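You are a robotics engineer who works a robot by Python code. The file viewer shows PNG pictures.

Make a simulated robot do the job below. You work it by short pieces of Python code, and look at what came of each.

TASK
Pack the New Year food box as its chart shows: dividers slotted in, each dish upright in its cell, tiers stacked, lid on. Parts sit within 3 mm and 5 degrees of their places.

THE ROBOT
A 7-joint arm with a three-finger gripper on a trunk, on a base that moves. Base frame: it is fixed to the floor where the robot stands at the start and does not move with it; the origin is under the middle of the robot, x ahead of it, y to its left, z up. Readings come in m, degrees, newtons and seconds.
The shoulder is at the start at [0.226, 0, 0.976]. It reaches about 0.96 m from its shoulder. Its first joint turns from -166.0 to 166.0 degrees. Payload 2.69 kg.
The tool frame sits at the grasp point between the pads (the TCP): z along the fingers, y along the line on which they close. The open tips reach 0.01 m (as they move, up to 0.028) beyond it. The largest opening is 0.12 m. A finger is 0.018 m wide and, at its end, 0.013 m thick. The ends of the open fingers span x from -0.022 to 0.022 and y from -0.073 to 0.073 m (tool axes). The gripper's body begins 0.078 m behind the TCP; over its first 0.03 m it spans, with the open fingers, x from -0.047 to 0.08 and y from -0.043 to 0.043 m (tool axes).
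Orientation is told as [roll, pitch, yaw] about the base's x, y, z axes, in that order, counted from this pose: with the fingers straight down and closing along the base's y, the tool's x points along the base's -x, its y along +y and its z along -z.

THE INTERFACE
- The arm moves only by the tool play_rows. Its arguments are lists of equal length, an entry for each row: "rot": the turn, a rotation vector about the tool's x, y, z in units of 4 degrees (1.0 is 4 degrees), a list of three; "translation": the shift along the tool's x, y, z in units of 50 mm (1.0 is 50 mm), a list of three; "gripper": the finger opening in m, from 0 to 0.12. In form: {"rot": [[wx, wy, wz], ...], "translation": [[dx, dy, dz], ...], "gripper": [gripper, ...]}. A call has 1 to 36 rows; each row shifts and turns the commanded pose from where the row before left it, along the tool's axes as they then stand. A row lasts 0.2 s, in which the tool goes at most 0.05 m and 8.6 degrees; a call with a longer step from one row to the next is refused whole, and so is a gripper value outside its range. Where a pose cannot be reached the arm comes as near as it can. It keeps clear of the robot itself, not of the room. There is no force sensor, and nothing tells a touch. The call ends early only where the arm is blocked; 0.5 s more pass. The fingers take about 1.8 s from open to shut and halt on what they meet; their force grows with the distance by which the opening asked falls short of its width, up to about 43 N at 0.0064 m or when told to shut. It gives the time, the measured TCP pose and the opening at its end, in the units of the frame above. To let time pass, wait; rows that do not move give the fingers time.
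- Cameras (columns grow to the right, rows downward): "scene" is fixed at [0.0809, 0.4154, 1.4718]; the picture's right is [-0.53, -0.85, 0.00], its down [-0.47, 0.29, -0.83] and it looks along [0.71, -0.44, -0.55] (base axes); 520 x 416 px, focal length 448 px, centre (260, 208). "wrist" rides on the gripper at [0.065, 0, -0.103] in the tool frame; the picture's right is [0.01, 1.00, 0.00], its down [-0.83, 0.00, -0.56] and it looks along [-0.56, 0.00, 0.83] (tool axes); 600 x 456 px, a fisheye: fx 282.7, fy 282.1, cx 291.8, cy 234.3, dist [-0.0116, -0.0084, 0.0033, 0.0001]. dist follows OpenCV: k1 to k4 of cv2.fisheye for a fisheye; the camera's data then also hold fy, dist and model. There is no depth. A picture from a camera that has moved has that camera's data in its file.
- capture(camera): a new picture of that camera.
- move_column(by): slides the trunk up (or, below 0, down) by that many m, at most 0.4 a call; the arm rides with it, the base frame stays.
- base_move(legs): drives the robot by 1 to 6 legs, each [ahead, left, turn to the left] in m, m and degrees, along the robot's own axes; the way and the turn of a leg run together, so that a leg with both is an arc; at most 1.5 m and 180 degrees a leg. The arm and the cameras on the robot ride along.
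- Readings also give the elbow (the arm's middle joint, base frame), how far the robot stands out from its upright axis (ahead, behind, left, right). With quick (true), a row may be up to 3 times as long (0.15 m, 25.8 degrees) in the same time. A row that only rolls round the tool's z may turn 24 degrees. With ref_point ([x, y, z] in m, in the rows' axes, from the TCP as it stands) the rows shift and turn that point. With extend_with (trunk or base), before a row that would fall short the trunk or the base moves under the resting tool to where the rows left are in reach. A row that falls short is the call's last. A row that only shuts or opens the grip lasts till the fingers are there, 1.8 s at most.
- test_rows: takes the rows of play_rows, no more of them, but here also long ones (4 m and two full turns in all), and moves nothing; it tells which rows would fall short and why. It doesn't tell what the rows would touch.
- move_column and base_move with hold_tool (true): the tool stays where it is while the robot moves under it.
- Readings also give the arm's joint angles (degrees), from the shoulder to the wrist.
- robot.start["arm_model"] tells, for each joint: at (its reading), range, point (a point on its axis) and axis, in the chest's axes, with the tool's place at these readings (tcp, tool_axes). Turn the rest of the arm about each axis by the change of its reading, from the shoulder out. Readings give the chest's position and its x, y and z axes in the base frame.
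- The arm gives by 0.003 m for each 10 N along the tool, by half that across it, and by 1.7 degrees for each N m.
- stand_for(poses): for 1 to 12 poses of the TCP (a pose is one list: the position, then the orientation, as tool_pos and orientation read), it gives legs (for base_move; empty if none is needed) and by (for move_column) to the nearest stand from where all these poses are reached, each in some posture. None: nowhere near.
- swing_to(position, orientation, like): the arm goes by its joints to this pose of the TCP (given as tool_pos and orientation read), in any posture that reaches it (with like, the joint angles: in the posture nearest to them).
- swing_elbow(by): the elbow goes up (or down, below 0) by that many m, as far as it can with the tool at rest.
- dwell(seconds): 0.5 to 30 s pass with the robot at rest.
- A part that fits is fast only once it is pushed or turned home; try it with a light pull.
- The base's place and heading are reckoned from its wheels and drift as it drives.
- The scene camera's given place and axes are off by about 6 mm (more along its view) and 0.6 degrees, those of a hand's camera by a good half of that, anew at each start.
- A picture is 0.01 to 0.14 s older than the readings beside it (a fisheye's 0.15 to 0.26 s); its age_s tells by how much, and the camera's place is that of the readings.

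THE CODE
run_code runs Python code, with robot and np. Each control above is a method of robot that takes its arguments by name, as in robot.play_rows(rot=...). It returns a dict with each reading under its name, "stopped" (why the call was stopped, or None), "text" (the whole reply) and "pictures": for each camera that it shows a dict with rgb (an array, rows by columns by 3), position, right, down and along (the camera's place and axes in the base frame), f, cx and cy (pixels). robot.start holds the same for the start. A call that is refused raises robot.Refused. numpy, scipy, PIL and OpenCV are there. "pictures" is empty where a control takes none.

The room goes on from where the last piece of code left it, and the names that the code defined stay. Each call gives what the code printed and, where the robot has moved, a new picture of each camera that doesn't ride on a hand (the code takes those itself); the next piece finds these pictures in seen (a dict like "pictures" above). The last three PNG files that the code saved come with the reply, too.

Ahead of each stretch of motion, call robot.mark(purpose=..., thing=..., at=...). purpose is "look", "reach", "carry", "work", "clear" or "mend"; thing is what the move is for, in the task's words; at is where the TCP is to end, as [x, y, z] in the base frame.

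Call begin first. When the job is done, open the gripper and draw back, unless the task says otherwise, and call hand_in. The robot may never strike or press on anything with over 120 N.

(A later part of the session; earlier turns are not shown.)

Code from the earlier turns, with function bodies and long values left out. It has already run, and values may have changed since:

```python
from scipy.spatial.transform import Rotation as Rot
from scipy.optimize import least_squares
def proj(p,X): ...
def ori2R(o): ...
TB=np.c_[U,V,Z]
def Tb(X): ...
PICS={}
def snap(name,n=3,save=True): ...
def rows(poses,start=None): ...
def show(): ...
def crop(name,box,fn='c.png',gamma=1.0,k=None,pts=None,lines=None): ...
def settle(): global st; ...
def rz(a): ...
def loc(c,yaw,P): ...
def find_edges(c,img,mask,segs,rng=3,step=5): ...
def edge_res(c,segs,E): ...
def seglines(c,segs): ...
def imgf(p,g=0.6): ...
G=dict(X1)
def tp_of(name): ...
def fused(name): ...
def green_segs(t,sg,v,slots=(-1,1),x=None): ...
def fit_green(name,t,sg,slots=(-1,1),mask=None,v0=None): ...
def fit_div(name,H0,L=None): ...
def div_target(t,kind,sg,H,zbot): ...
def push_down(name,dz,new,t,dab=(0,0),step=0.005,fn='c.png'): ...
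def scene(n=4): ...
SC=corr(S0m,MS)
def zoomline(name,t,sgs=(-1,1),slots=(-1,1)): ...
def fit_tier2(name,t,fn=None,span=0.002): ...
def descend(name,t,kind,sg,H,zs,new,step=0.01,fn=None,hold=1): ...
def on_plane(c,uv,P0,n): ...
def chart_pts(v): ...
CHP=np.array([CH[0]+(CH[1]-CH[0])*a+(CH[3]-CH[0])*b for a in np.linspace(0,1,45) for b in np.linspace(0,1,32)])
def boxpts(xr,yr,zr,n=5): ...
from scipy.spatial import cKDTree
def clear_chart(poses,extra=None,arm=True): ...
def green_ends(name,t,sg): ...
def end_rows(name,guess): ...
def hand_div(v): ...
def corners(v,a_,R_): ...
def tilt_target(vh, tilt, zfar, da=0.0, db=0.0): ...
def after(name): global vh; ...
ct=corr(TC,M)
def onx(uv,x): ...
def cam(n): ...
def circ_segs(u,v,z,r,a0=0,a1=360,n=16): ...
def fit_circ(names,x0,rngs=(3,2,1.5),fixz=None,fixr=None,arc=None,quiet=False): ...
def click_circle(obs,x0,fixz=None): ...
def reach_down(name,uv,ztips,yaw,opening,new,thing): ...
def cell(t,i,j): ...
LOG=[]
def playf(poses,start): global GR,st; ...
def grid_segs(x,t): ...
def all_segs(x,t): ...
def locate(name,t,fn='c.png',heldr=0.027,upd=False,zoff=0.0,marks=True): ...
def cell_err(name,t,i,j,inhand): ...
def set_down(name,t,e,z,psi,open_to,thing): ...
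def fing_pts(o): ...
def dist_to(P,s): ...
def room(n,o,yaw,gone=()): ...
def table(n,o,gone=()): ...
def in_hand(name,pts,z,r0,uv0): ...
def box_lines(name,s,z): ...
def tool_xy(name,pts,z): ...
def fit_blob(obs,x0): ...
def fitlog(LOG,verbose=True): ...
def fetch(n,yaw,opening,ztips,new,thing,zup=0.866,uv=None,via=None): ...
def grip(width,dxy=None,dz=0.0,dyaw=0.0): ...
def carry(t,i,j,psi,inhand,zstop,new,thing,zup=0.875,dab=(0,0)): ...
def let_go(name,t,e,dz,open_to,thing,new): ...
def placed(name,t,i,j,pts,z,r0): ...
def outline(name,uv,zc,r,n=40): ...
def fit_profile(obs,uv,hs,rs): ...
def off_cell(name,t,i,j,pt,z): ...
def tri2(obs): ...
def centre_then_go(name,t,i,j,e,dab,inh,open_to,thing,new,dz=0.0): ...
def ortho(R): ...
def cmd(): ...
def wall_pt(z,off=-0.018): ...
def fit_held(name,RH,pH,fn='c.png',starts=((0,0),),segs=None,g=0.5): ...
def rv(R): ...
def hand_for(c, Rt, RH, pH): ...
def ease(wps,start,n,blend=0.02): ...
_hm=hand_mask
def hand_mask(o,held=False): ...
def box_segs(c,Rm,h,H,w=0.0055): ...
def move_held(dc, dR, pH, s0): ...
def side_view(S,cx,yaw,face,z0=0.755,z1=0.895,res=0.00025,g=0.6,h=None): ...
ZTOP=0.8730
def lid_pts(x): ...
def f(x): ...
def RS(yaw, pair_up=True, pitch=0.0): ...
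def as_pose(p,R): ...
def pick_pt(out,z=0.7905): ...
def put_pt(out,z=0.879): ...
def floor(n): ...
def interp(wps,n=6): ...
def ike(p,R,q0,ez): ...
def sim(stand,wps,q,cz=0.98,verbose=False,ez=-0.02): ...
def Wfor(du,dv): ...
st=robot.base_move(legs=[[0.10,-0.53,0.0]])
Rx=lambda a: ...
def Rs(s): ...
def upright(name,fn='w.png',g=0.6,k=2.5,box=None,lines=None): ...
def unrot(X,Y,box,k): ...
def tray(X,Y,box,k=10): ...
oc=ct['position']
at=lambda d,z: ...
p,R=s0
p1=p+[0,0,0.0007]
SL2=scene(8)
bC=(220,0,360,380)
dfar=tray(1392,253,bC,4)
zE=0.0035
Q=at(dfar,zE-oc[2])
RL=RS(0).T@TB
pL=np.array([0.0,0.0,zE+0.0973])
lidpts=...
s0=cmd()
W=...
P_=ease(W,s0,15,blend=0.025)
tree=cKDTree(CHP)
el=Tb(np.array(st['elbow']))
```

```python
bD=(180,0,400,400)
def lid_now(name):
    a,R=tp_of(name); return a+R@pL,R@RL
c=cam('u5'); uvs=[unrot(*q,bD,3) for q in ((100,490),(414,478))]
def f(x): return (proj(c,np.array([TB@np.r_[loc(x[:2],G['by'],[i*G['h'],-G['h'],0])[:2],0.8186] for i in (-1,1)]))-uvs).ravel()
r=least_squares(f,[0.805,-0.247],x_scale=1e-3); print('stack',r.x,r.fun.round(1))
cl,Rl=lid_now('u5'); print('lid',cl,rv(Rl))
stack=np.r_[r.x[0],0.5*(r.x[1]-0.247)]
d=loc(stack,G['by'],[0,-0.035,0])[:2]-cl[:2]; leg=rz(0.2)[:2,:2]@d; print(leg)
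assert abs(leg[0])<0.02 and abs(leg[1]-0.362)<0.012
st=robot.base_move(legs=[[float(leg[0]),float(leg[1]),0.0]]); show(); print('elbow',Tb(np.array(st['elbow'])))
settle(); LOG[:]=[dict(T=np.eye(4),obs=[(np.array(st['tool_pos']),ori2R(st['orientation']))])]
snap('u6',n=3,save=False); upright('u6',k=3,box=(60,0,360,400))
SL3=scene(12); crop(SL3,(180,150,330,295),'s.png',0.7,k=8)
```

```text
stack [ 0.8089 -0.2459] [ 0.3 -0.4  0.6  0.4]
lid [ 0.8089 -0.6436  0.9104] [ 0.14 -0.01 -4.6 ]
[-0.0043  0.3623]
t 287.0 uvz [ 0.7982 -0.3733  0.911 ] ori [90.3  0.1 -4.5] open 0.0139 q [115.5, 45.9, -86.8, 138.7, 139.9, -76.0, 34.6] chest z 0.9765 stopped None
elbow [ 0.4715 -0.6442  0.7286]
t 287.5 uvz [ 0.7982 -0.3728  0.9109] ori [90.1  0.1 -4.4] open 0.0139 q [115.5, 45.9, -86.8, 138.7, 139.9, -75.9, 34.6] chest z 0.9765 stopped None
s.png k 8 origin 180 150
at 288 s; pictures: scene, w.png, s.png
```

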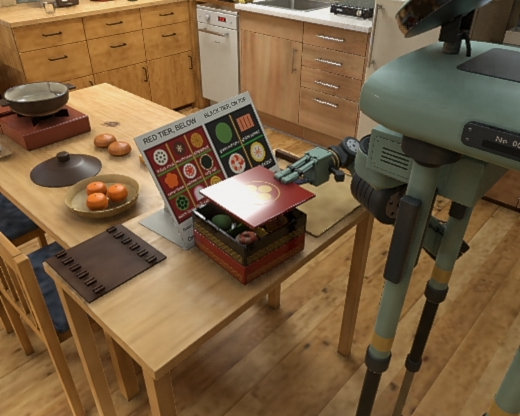

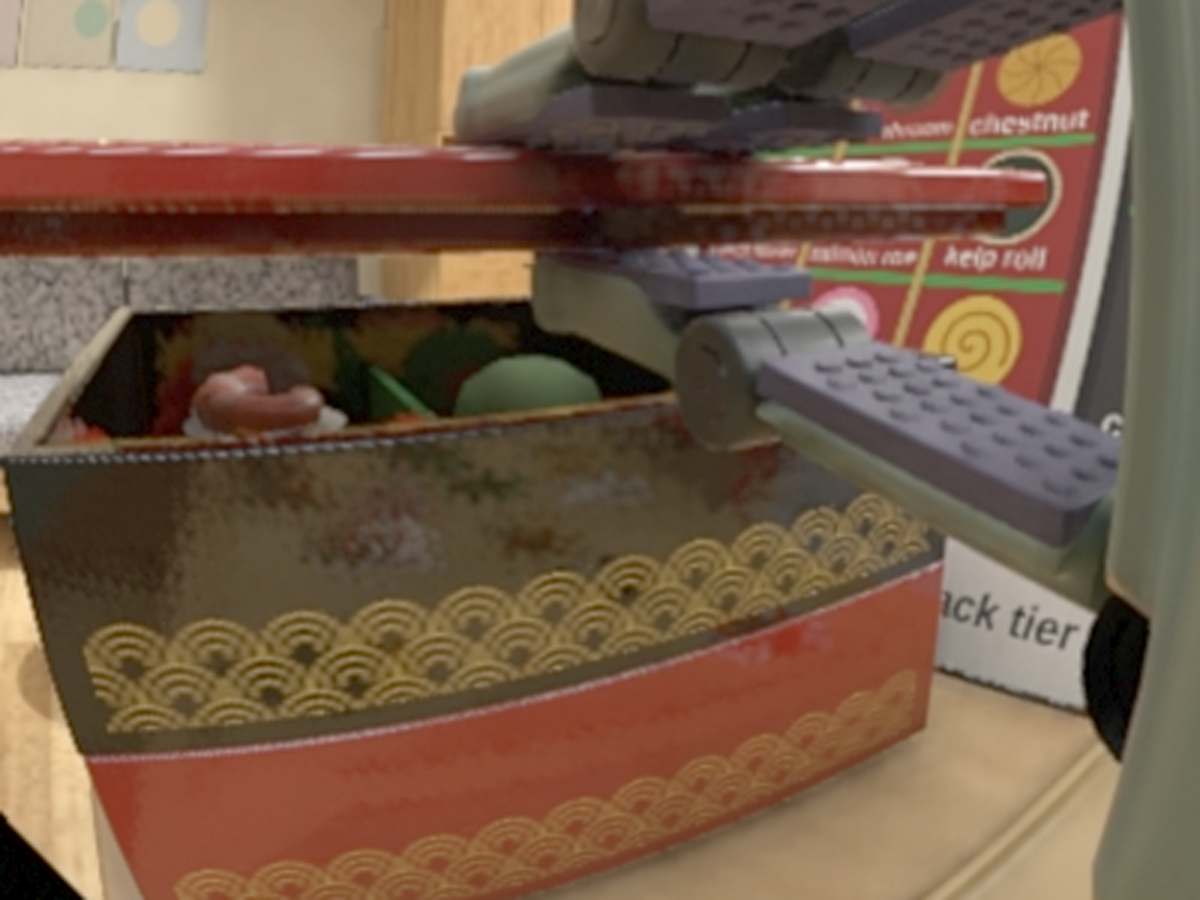

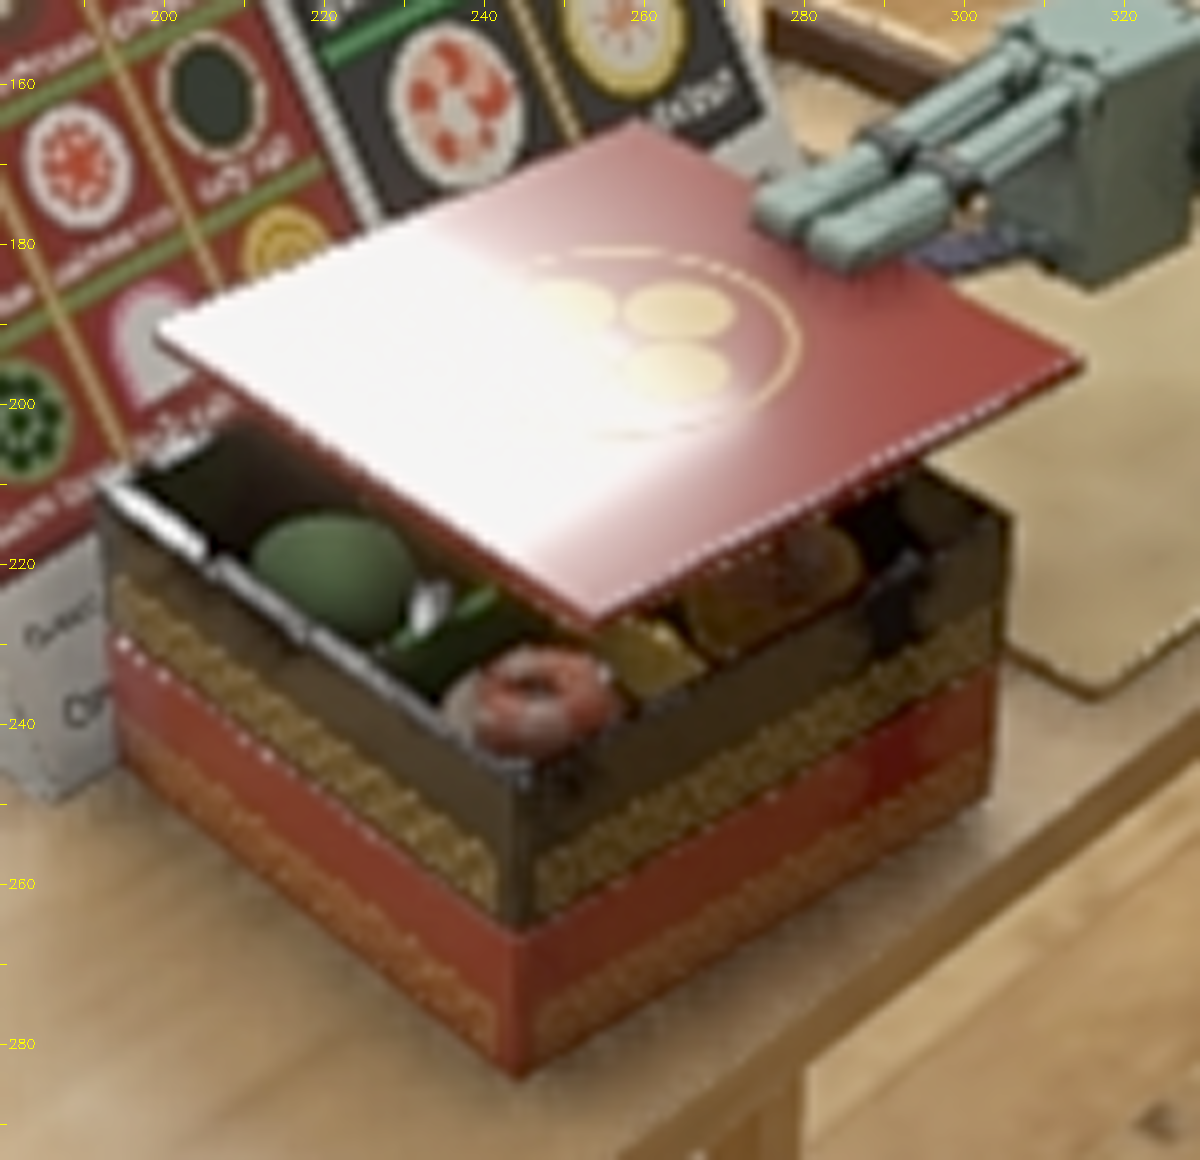

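```python
h=G['h']; w=G['w']; HT=0.0545; HL=0.0971; TF=0.0063; TP=0.0063
def A3(*a): return np.array(a,float)
# stack frame: origin at the middle of the black rim; lid frame: origin at the middle of the flange's underside
ST_W=np.array([[(-h,-h,0),(0.02,-h,0)],[(-h,-h,-HT),(h,-h,-HT)],[(-0.01,-h,-2*HT),(h,-h,-2*HT)],[(-h,-h,0),(-h,-h,-HT)],[(-h,-h,-HT),(-h,-h,-2*HT+0.01)],[(h,-h,-HT),(h,-h,-2*HT)],[(-h,-h,0),(-h,h,0)],[(-h+w,-h+w,0),(-h+w,h-w,0)],[(-h,h,0),(0.07,h,0)]])
ST_S=np.array([[(-h,-h,-2*HT),(-h,h,-2*HT)],[(-h,h,-2*HT),(h,h,-2*HT)],[(-h,-h,-HT),(-h,h,-HT)],[(-h,h,-HT),(h,h,-HT)]]+[[(i*h,j*h,-0.003),(i*h,j*h,-2*HT)] for i,j in ((-1,-1),(-1,1),(1,1))])
LD_W=np.array([[(-0.085,-HL,TF),(-0.03,-HL,TF)],[(0.05,-HL,TF),(HL,-HL,TF)],[(-0.085,-HL,0),(-0.02,-HL,0)],[(0.04,-HL,0),(HL,-HL,0)],[(HL,-HL,0.001),(HL,-HL,TF-0.001)],[(HL-0.0065,-HL+0.0065,-0.001),(HL-0.0065,-HL+0.0065,-TP+0.001)]])
LD_S=np.array([[(HL,HL,TF),(HL,-HL,TF)],[(HL,-HL,TF),(0.035,-HL,TF)],[(-0.04,-HL,TF),(-HL,-HL,TF)],[(-HL,-HL,TF),(-HL,HL,TF)],[(-HL,HL,TF),(HL,HL,TF)],[(-HL,-HL,0),(-HL,-0.06,0)]])
def P6(v): return Rot.from_rotvec(np.radians(v[3:6])).as_matrix(),v[:3]
def rob(r,s=0.7): r=r/s; return np.sign(r)*np.sqrt(2*np.log1p(r*r/2))*0.6
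def joint(name,S,x0,STW=ST_W,LDS=LD_S,show_=True,inhand=None):
    p=PICS[name]; iw=imgf(p,0.6); isc=imgf(S,0.6); mw=np.zeros((456,600),bool); mw[:3]=True; ms=np.zeros(isc.shape[:2],bool)
    hm=_hm(p['open']).copy(); hm[:,283:318]=False; hm[362:]=True; hm[:20]=False; hm[:3]=True
    def segs(x):
        Rs_=rz(x[2]); ts=np.r_[x[:2],ZTOP]; Rt_,tt=P6(x[3:9]); Rt_=Rt_@TB.T@RS(0); Rl_,tl=P6(x[9:15])   # tool and lid in the stack frame
        tool=lambda Q:((Q-tt)@Rt_)@TB; world=lambda Q:Q@Rs_.T+ts; lid=lambda Q:Q@Rl_.T+tl
        return np.vstack([tool(STW),tool(lid(LD_W))]),np.vstack([world(ST_S),world(lid(LDS))]),(Rt_,tt,Rl_,tl)
    x=np.array(x0,float)
    for r_ in (6,4,3,2,1.5):
        sw,ss,_=segs(x); Ew=find_edges(ct,iw,hm,sw,rng=r_,step=5); Es=find_edges(SC,isc,ms,ss,rng=min(r_,2.5),step=3)
        def f(x):
            sw,ss,(Rt_,tt,Rl_,tl)=segs(x)
            rel=Rot.from_matrix(Rl_@(Rt_@RL).T).as_rotvec()
            return np.r_[rob(edge_res(ct,sw,Ew)),rob(edge_res(SC,ss,Es),0.4),(x[6:8]-x0[6:8])/0.25,np.degrees(rel)/[0.7,0.7,0.5],(Rt_.T@(tl-tt)-pL)/[0.002,0.003,0.0015]]
        r=least_squares(f,x,x_scale=[.001,.001,.1]+[.001]*3+[.1]*3+[.001]*3+[.1]*3,max_nfev=15); x=r.x
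    sw,ss,(Rt_,tt,Rl_,tl)=segs(x)
    print('stack',x[:3].round(4),'\ntool',x[3:9].round(4),'\nlid',x[9:15].round(4),'\nlid in hand',(Rt_.T@(tl-tt)*1e3).round(1),'rms',np.median(abs(edge_res(ct,sw,Ew))).round(2),np.median(abs(edge_res(SC,ss,Es))).round(2))
    if show_: upright(name,k=4,box=(60,0,340,380),lines=seglines(ct,sw)); crop(S,(180,155,325,295),'s.png',0.7,k=8,lines=seglines(SC,ss))
    return x
a,R=tp_of('u6'); tt=(a-np.r_[stack,ZTOP])@rz(G['by']); rt=rv(rz(G['by']).T@R@RL); print(tt,rt)
x0=np.r_[G['bu'],G['bv'],G['by'],tt,rt,tt+rz(G['by']).T@R@pL,rt]
X6=joint('u6',SL3,x0)
```

```text
[-0.     -0.1286  0.0372] [0.17 0.05 0.38]
stack [ 0.8114 -0.2473 -4.8126] 
tool [ 0.0001 -0.131   0.0372  0.5553  0.0246  0.1827] 
lid [ 0.001  -0.0289  0.0349 -0.5753  0.0709  0.372 ] 
lid in hand [ -1.2  -3.3 102.1] rms 0.3 0.18
s.png k 8 origin 180 155
at 288 s; pictures: w.png, s.png
```

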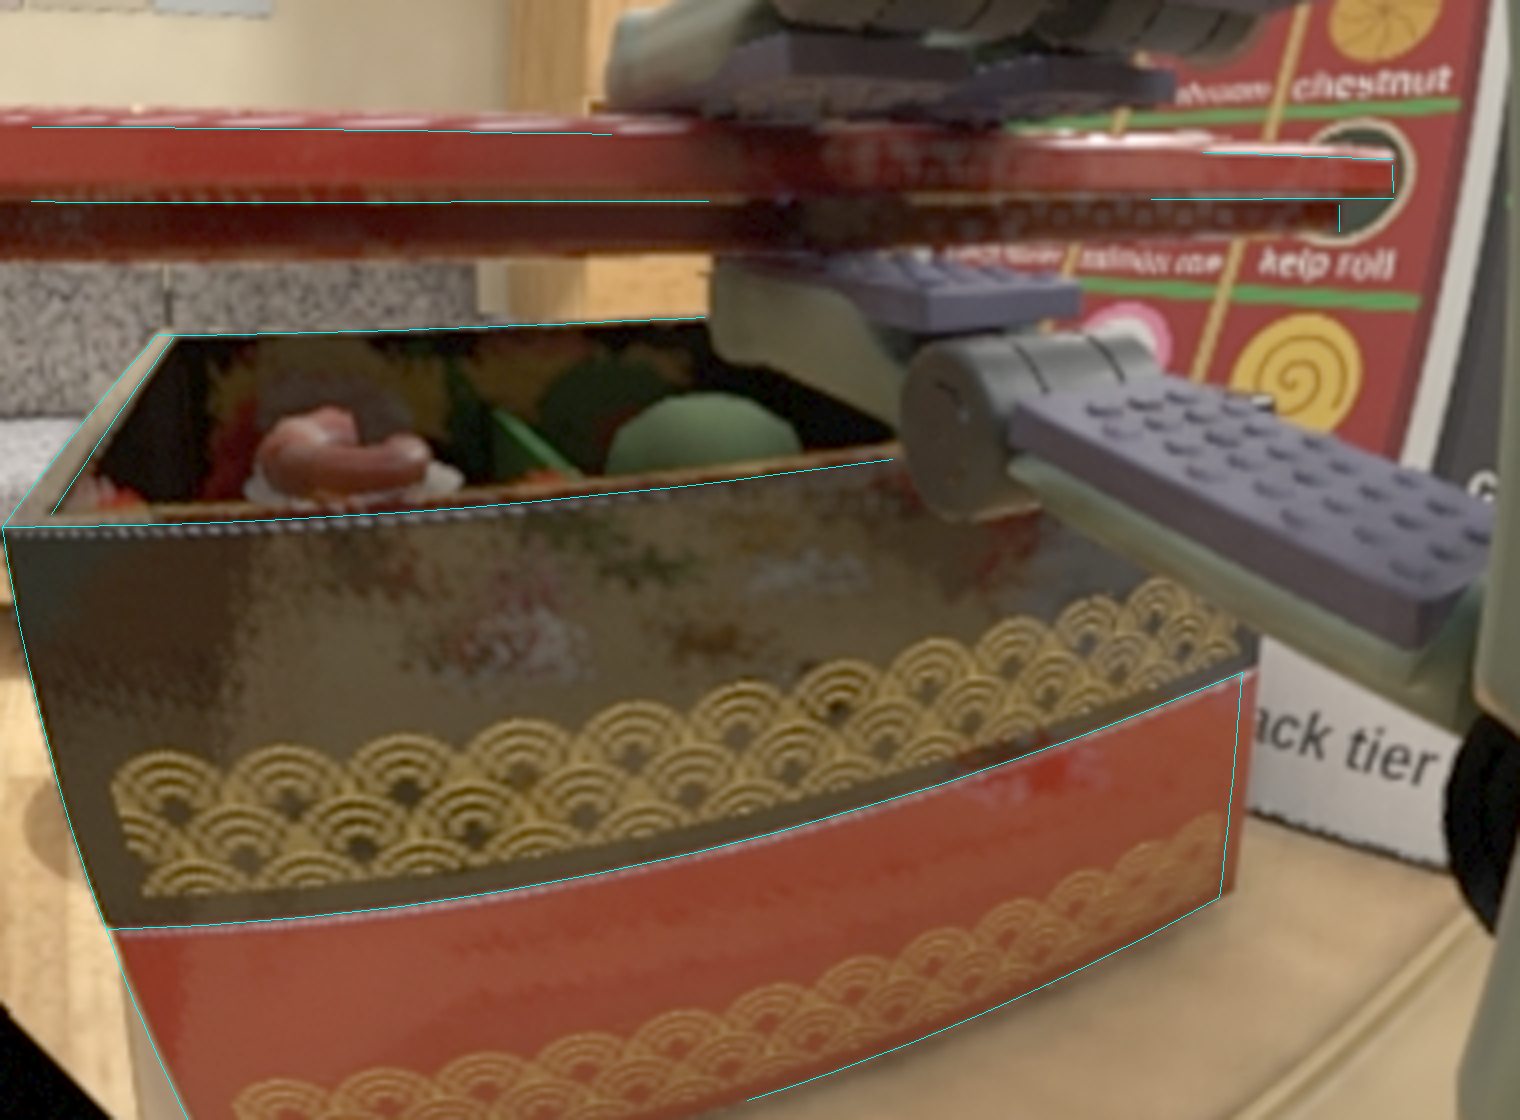

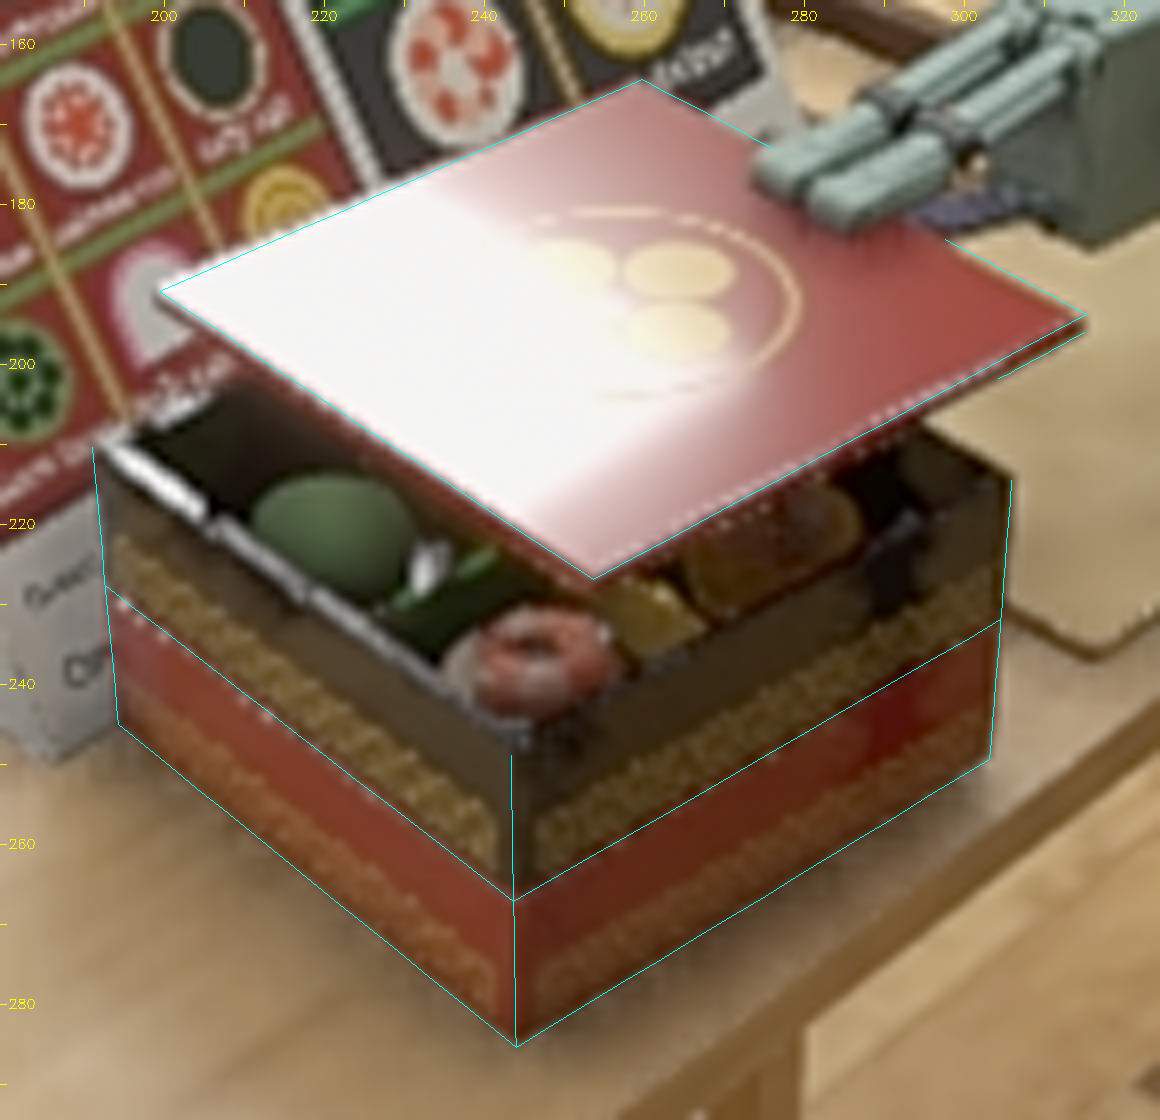

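```python
bE=(60,0,340,380); cl_=[((5,530),(-1,-1,0)),((108,930),(-1,-1,-1)),((1258,670),(1,-1,-1)),((1235,890),(1,-1,-2)),((161,334),(-1,1,0))]
iw=imgf(PICS['u6'],0.6); hm=_hm(0.014).copy(); hm[:,283:318]=False; hm[362:]=True; hm[:20]=False; hm[:3]=True
def stw(HT,h=G['h']): return np.array([[(-h,-h,0),(0.02,-h,0)],[(-h,-h,-HT),(h,-h,-HT)],[(-0.01,-h,-2*HT),(h,-h,-2*HT)],[(-h,-h,0),(-h,-h,-HT)],[(-h,-h,-HT),(-h,-h,-2*HT+0.01)],[(h,-h,-HT),(h,-h,-2*HT)],[(-h,-h,0),(-h,h,0)],[(-h+w,-h+w,0),(-h+w,h-w,0)],[(-h,h,0),(0.07,h,0)]])
def tl_(x,Q): Rt_,tt=P6(x); return (Q-tt)@(Rt_@TB.T@RS(0))
def f(x): return np.r_[(proj(ct,tl_(x,np.array([[i*h,j*h,k*x[6]] for _,(i,j,k) in cl_])))-[unrot(*q,bE,4) for q,_ in cl_]).ravel()]
r=least_squares(f,np.r_[X6[3:9],0.054],x_scale=[.001]*3+[.1]*3+[.001]); x=r.x; print(x.round(4),r.fun.round(1))
for r_ in (2.5,2,1.5):
    Ew=find_edges(ct,iw,hm,tl_(x,stw(x[6]))@TB,rng=r_,step=4)
    x=least_squares(lambda x:np.r_[edge_res(ct,tl_(x,stw(x[6]))@TB,Ew)/1.0,f(x)*1.5],x,x_scale=[.001]*3+[.1]*3+[.001],loss='soft_l1').x
print(x.round(4),f(x).round(1)); res=edge_res(ct,tl_(x,stw(x[6]))@TB,Ew); print([(int(i),round(float(res[Ew[:,0]==i].mean()),2)) for i in np.unique(Ew[:,0])])
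XT=x.copy()
# the lid's far corner against the stack's far corner, for several guesses of the edge's distance
Rt_,tt=P6(x); Rt_=Rt_@TB.T@RS(0); dfar=tray(1393,176,bE,4)
for z_ in (0.003,0.004,0.005): print(z_,(tt+Rt_@at(dfar,z_-oc[2])).round(4))
upright('u6',k=4,box=bE,lines=seglines(ct,tl_(x,stw(x[6]))@TB))
```

```text
[-0.0011 -0.1278  0.0372  0.4783 -0.1304  0.3312  0.053 ] [-0.1  0.1  0.1 -0.1  0.3  0.1 -0.3 -0.1 -0.  -0.1]
[-0.0005 -0.1285  0.0364  0.7447  0.1252  0.2445  0.0532] [ 0.6 -0.8  0.2 -0.6  1.4 -0.4  0.4 -0.2 -0.6 -0.7]
[(0, 0.1), (1, 0.0), (2, 0.06), (3, -0.24), (4, 0.89), (5, 0.04), (6, 0.58), (7, 0.08), (8, -0.17)]
0.003 [ 0.0947 -0.1251  0.0383]
0.004 [ 0.0962 -0.1241  0.0383]
0.005 [ 0.0977 -0.1231  0.0383]
at 288 s; pictures: w.png
```

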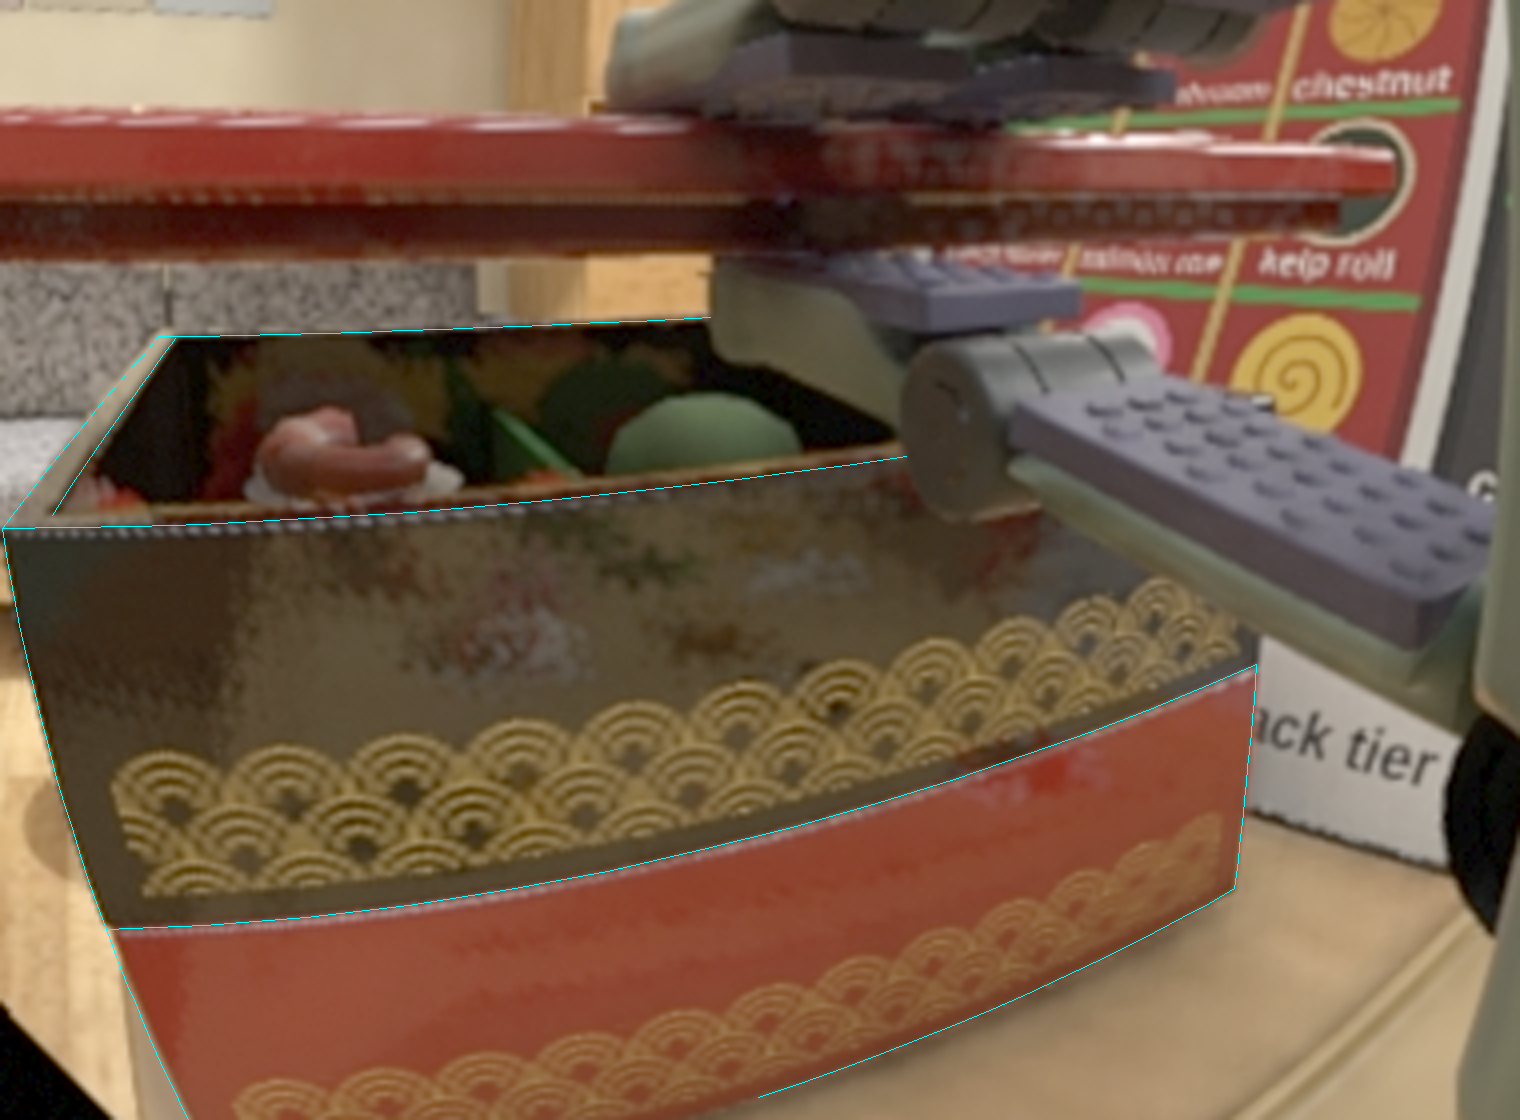

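```python
s0=cmd(); p,R=s0; RSK=TB@rz(-4.75); T0=np.array([-0.0005,-0.1283,0.0368])   # TCP in the stack frame, its a as the lid's
def way(a_,b_,z_,pitch,roll,yaw=-0.3):
    Q=RSK@Rot.from_rotvec(np.radians([pitch,roll,yaw])).as_matrix()@RSK.T
    return (p+RSK@(np.array([a_,b_,z_])-T0),Q@R,0.0)
P_=[way(0.0005,-0.1290,0.032,-0.4,-0.5,-0.1),way(0.0015,-0.1295,0.024,-1.1,-1.4,-0.2),way(0.002,-0.1295,0.017,-1.6,-2),way(0.002,-0.1295,0.013,-1.6,-2),way(0.001,-0.1295,0.0118,-1.6,-2),
    way(-0.0008,-0.1295,0.0116,-1.6,-2),way(-0.0008,-0.1295,0.0095,-1.6,-1),way(-0.0006,-0.1295,0.0072,-1.6,0)]
robot.mark(purpose='carry',thing='lid',at=P_[-1][0].tolist())
assert 'every row' in robot.test_rows(**rows(P_,s0))['text']
playf(P_,s0); settle(); print('elbow',Tb(np.array(st['elbow'])),'aim',Tb(P_[-1][0]))
snap('u7',n=3,save=False); upright('u7',k=4,box=(100,0,360,380))
SL4=scene(12); crop(SL4,(180,160,330,295),'s.png',0.7,k=8)
```

```text
t 289.4 uvz [ 0.7992 -0.3751  0.882 ] ori [88.9  0.1 -4.8] open 0.0139 q [119.0, 44.6, -91.8, 137.8, 136.5, -78.5, 31.8] chest z 0.9766 stopped None
t 289.9 uvz [ 0.7992 -0.3751  0.8819] ori [89.   0.1 -4.8] open 0.0139 q [119.0, 44.5, -91.8, 137.8, 136.5, -78.5, 31.8] chest z 0.9765 stopped None
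elbow [ 0.458  -0.6355  0.7188] aim [ 0.798  -0.374   0.8813]
s.png k 8 origin 180 160
at 290 s; pictures: scene, w.png, s.png
```

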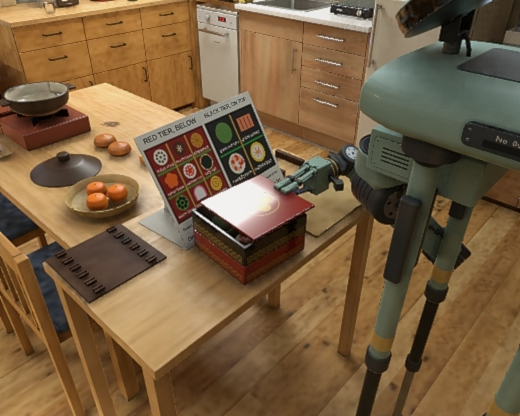

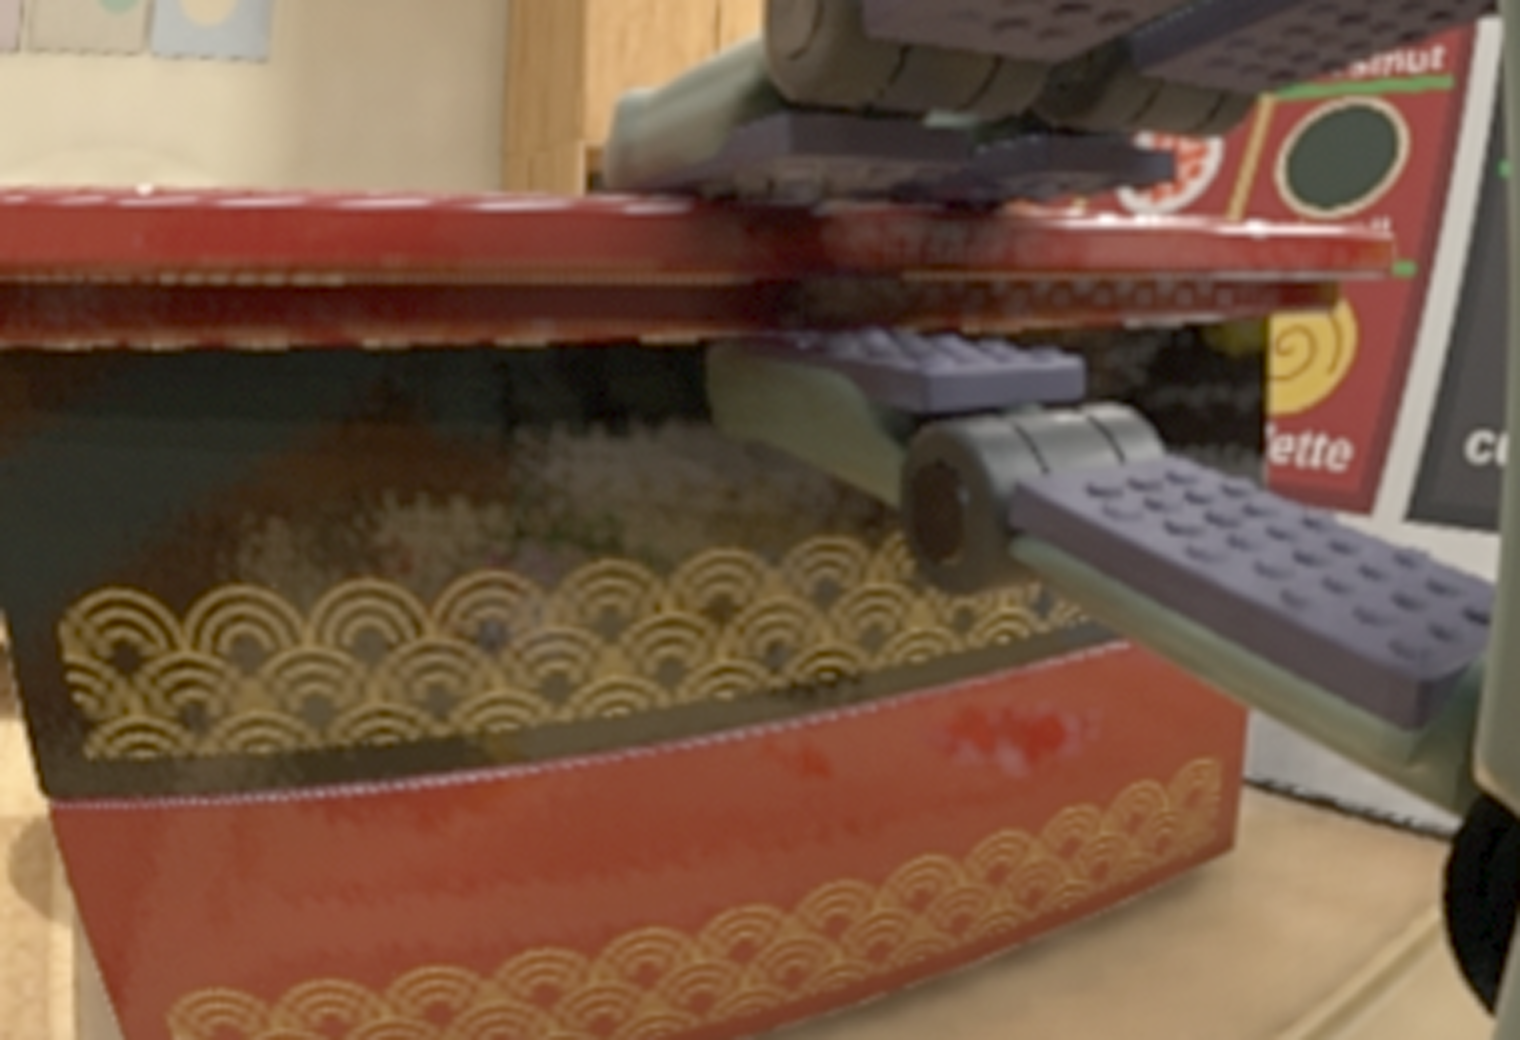

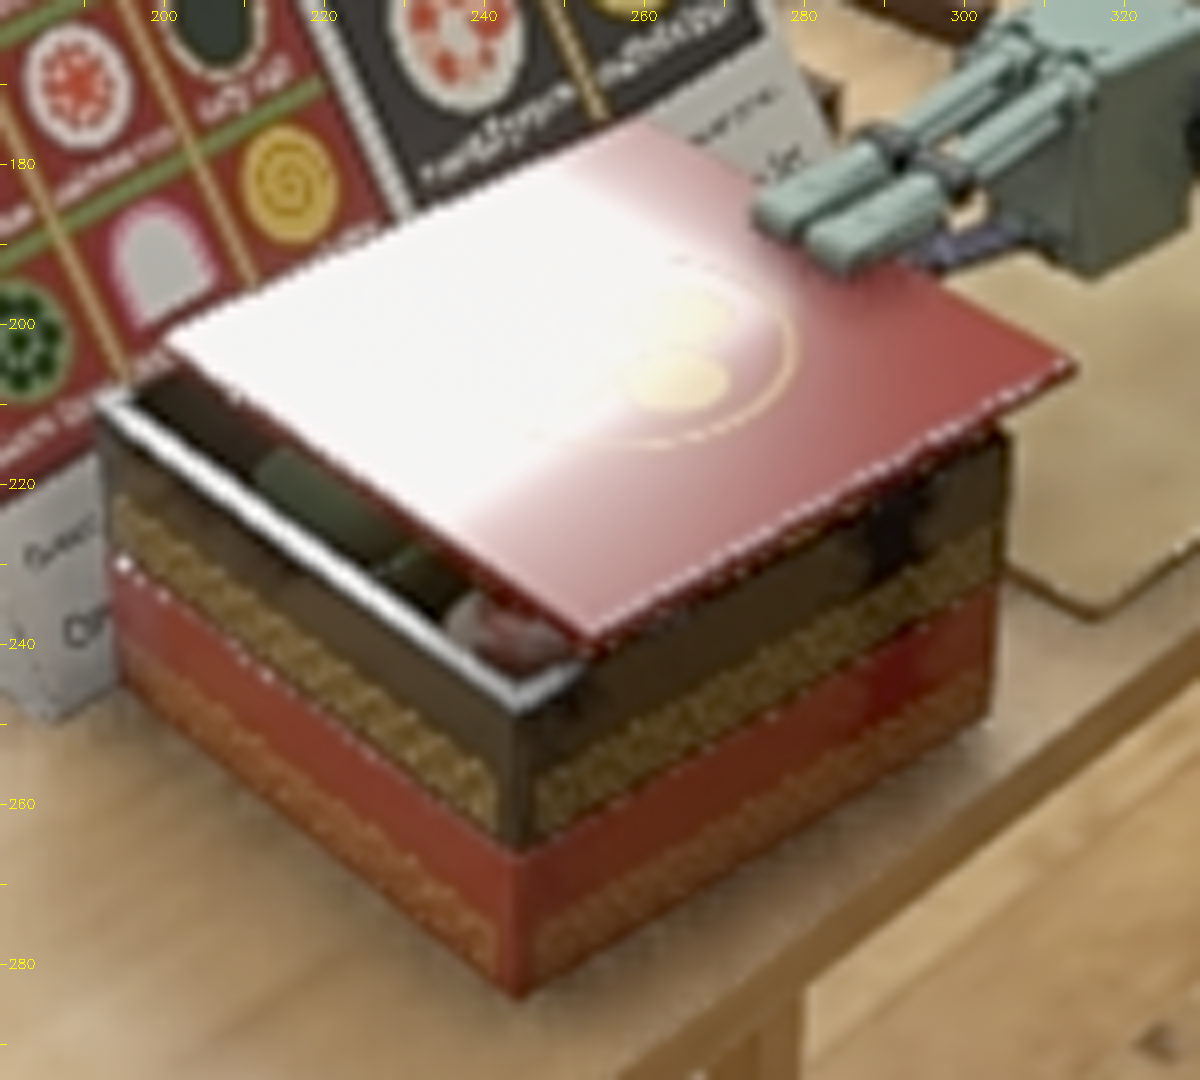

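```python
HT=0.0532; TF=0.0070
ST_S=np.array([[(-h,-h,-2*HT),(-h,h,-2*HT)],[(-h,h,-2*HT),(h,h,-2*HT)],[(-h,-h,-HT),(-h,h,-HT)],[(-h,h,-HT),(h,h,-HT)]]+[[(i*h,j*h,-0.003),(i*h,j*h,-2*HT)] for i,j in ((-1,-1),(-1,1),(1,1))]+[[(-h,h,0),(h,h,0)],[(-h+w,h-w,0),(h-w,h-w,0)]])
LD_W=np.array([[(-0.085,-HL,0),(-0.02,-HL,0)],[(0.04,-HL,0),(HL,-HL,0)],[(HL,-HL,0.001),(HL,-HL,TF-0.001)],[(HL-0.0065,-HL+0.0065,-0.001),(HL-0.0065,-HL+0.0065,-TP+0.001)]])
LD_S=np.array([[(HL,HL,TF),(HL,-HL,TF)],[(HL,-HL,TF),(0.035,-HL,TF)],[(-0.04,-HL,TF),(-HL,-HL,TF)],[(-HL,-HL,TF),(-HL,HL,TF)],[(-HL,HL,TF),(HL,HL,TF)],[(-HL,-HL,0),(-HL,-0.075,0)]])
STW2=np.array([[(-h,-h,-HT),(0.05,-h,-HT)],[(-0.06,-h,-2*HT),(h,-h,-2*HT)],[(-h,-h,-0.035),(-h,-h,-HT)],[(-h,-h,-HT),(-h,-h,-2*HT+0.01)],[(h,-h,-HT-0.015),(h,-h,-2*HT)],[(h,-h,-0.003),(h,-h,-0.022)]])
x0=np.r_[X6[:3],-0.0006,-0.1295,0.0075,-0.9,0,0,-0.0003,-0.028,0.0035,-2,0,0]
X7=joint('u7',SL4,x0,STW=STW2,LDS=LD_S)
```

```text
stack [ 0.8102 -0.2463 -4.7288] 
tool [-0.001  -0.1287  0.0085 -0.9608 -0.0954 -0.096 ] 
lid [ 0.0003 -0.0268  0.0053 -0.9002 -0.0846  0.4261] 
lid in hand [ -1.1  -1.4 102. ] rms 0.16 0.23
s.png k 8 origin 180 155
at 290 s; pictures: w.png, s.png
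```

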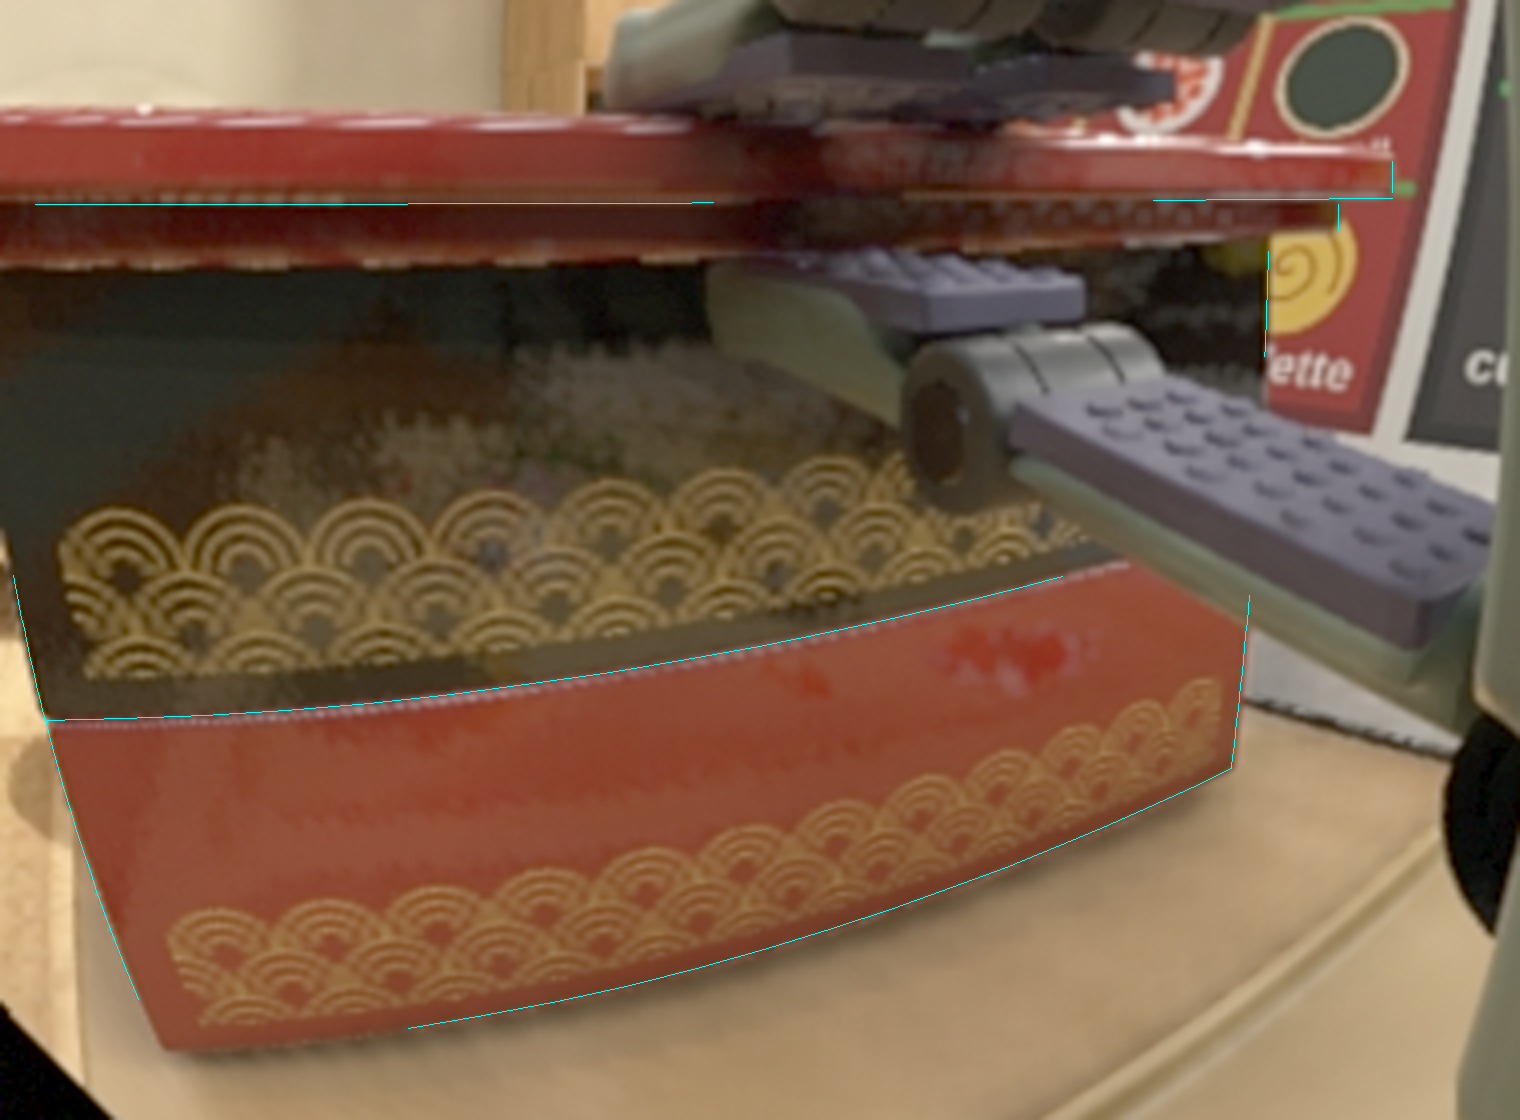

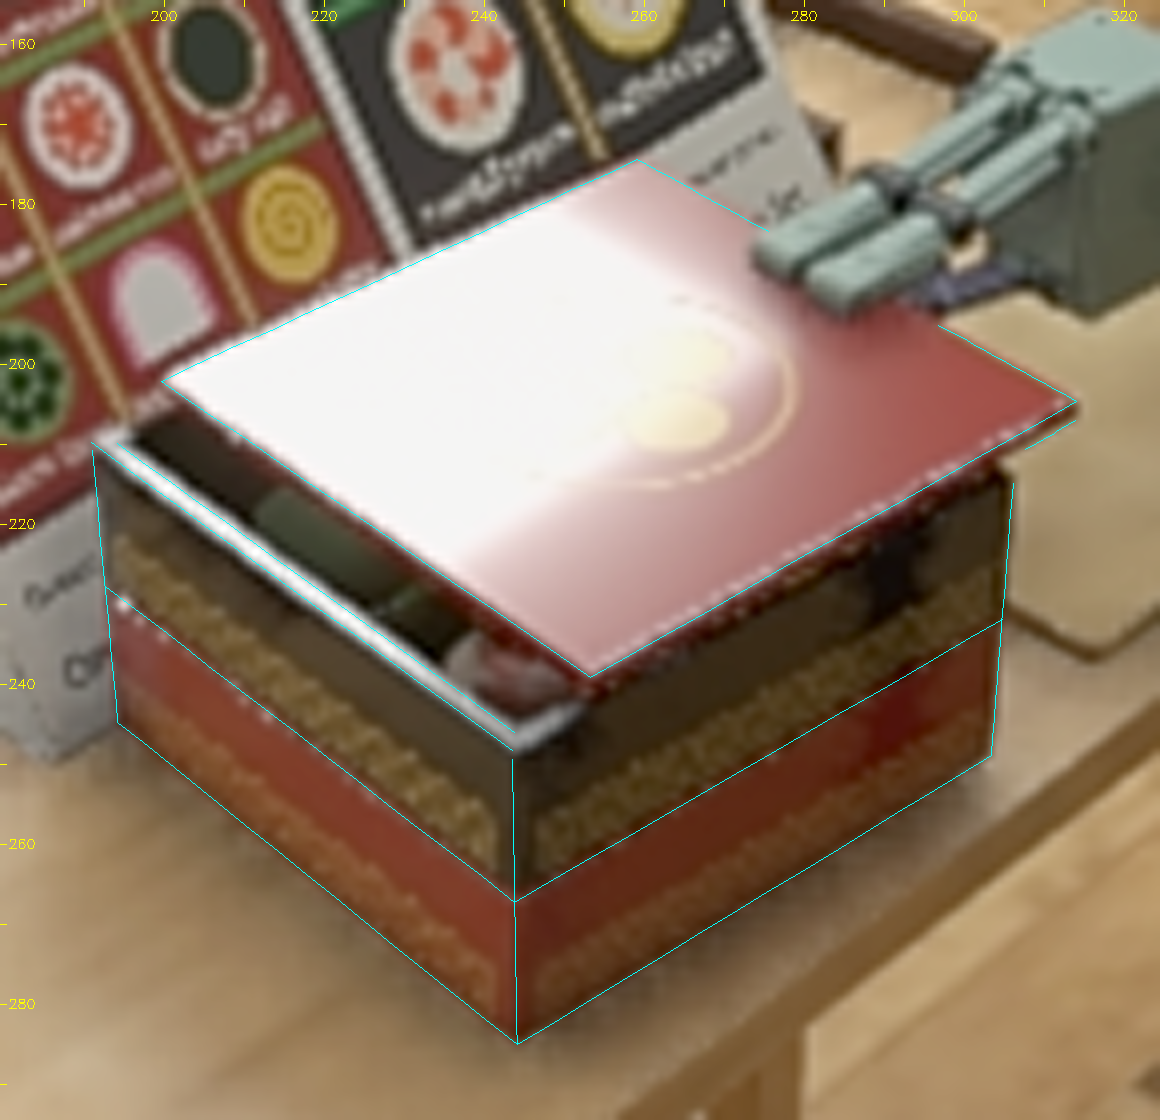

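```python
s0=cmd(); p,R=s0; T0=np.array([-0.0008,-0.1288,0.0078])
def way(a_,b_,z_,pitch,g):
    Q=RSK@Rot.from_rotvec(np.radians([pitch,0,0])).as_matrix()@RSK.T
    return (p+RSK@(np.array([a_,b_,z_])-T0),Q@R,g)
P_=[way(*T0,0,0.026),way(*T0,0,0.026),way(-0.0008,-0.138,0.008,0,0.026),way(-0.0006,-0.154,0.0085,0.3,0.026),way(-0.0004,-0.162,0.0105,0.7,0.026),way(-0.0003,-0.163,0.013,1.0,0.026)]
robot.mark(purpose='clear',thing='lid',at=P_[-1][0].tolist())
playf(P_,s0); snap('u8',n=3,save=False); print('elbow',Tb(np.array(st['elbow'])))
upright('u8','c.png',k=4,box=(100,0,360,380))
SL5=scene(12)
x0=np.r_[X7[:3],-0.0003,-0.163,0.013,0,0,0,0.0003,-0.0268,0.0035,-2,0,0]
pL0=pL.copy(); pL=np.array([0,-0.0095,0.136])
crop(SL5,(180,160,330,295),'s.png',0.7,k=8)
```

```text
t 291.7 uvz [ 0.795  -0.4099  0.8858] ori [89.8  0.1 -4.8] open 0.0255 q [119.7, 45.1, -88.2, 133.9, 140.6, -82.9, 30.8] chest z 0.9765 stopped None
elbow [ 0.4546 -0.6357  0.7209]
s.png k 8 origin 180 160
at 292 s; pictures: scene, c.png, s.png
```

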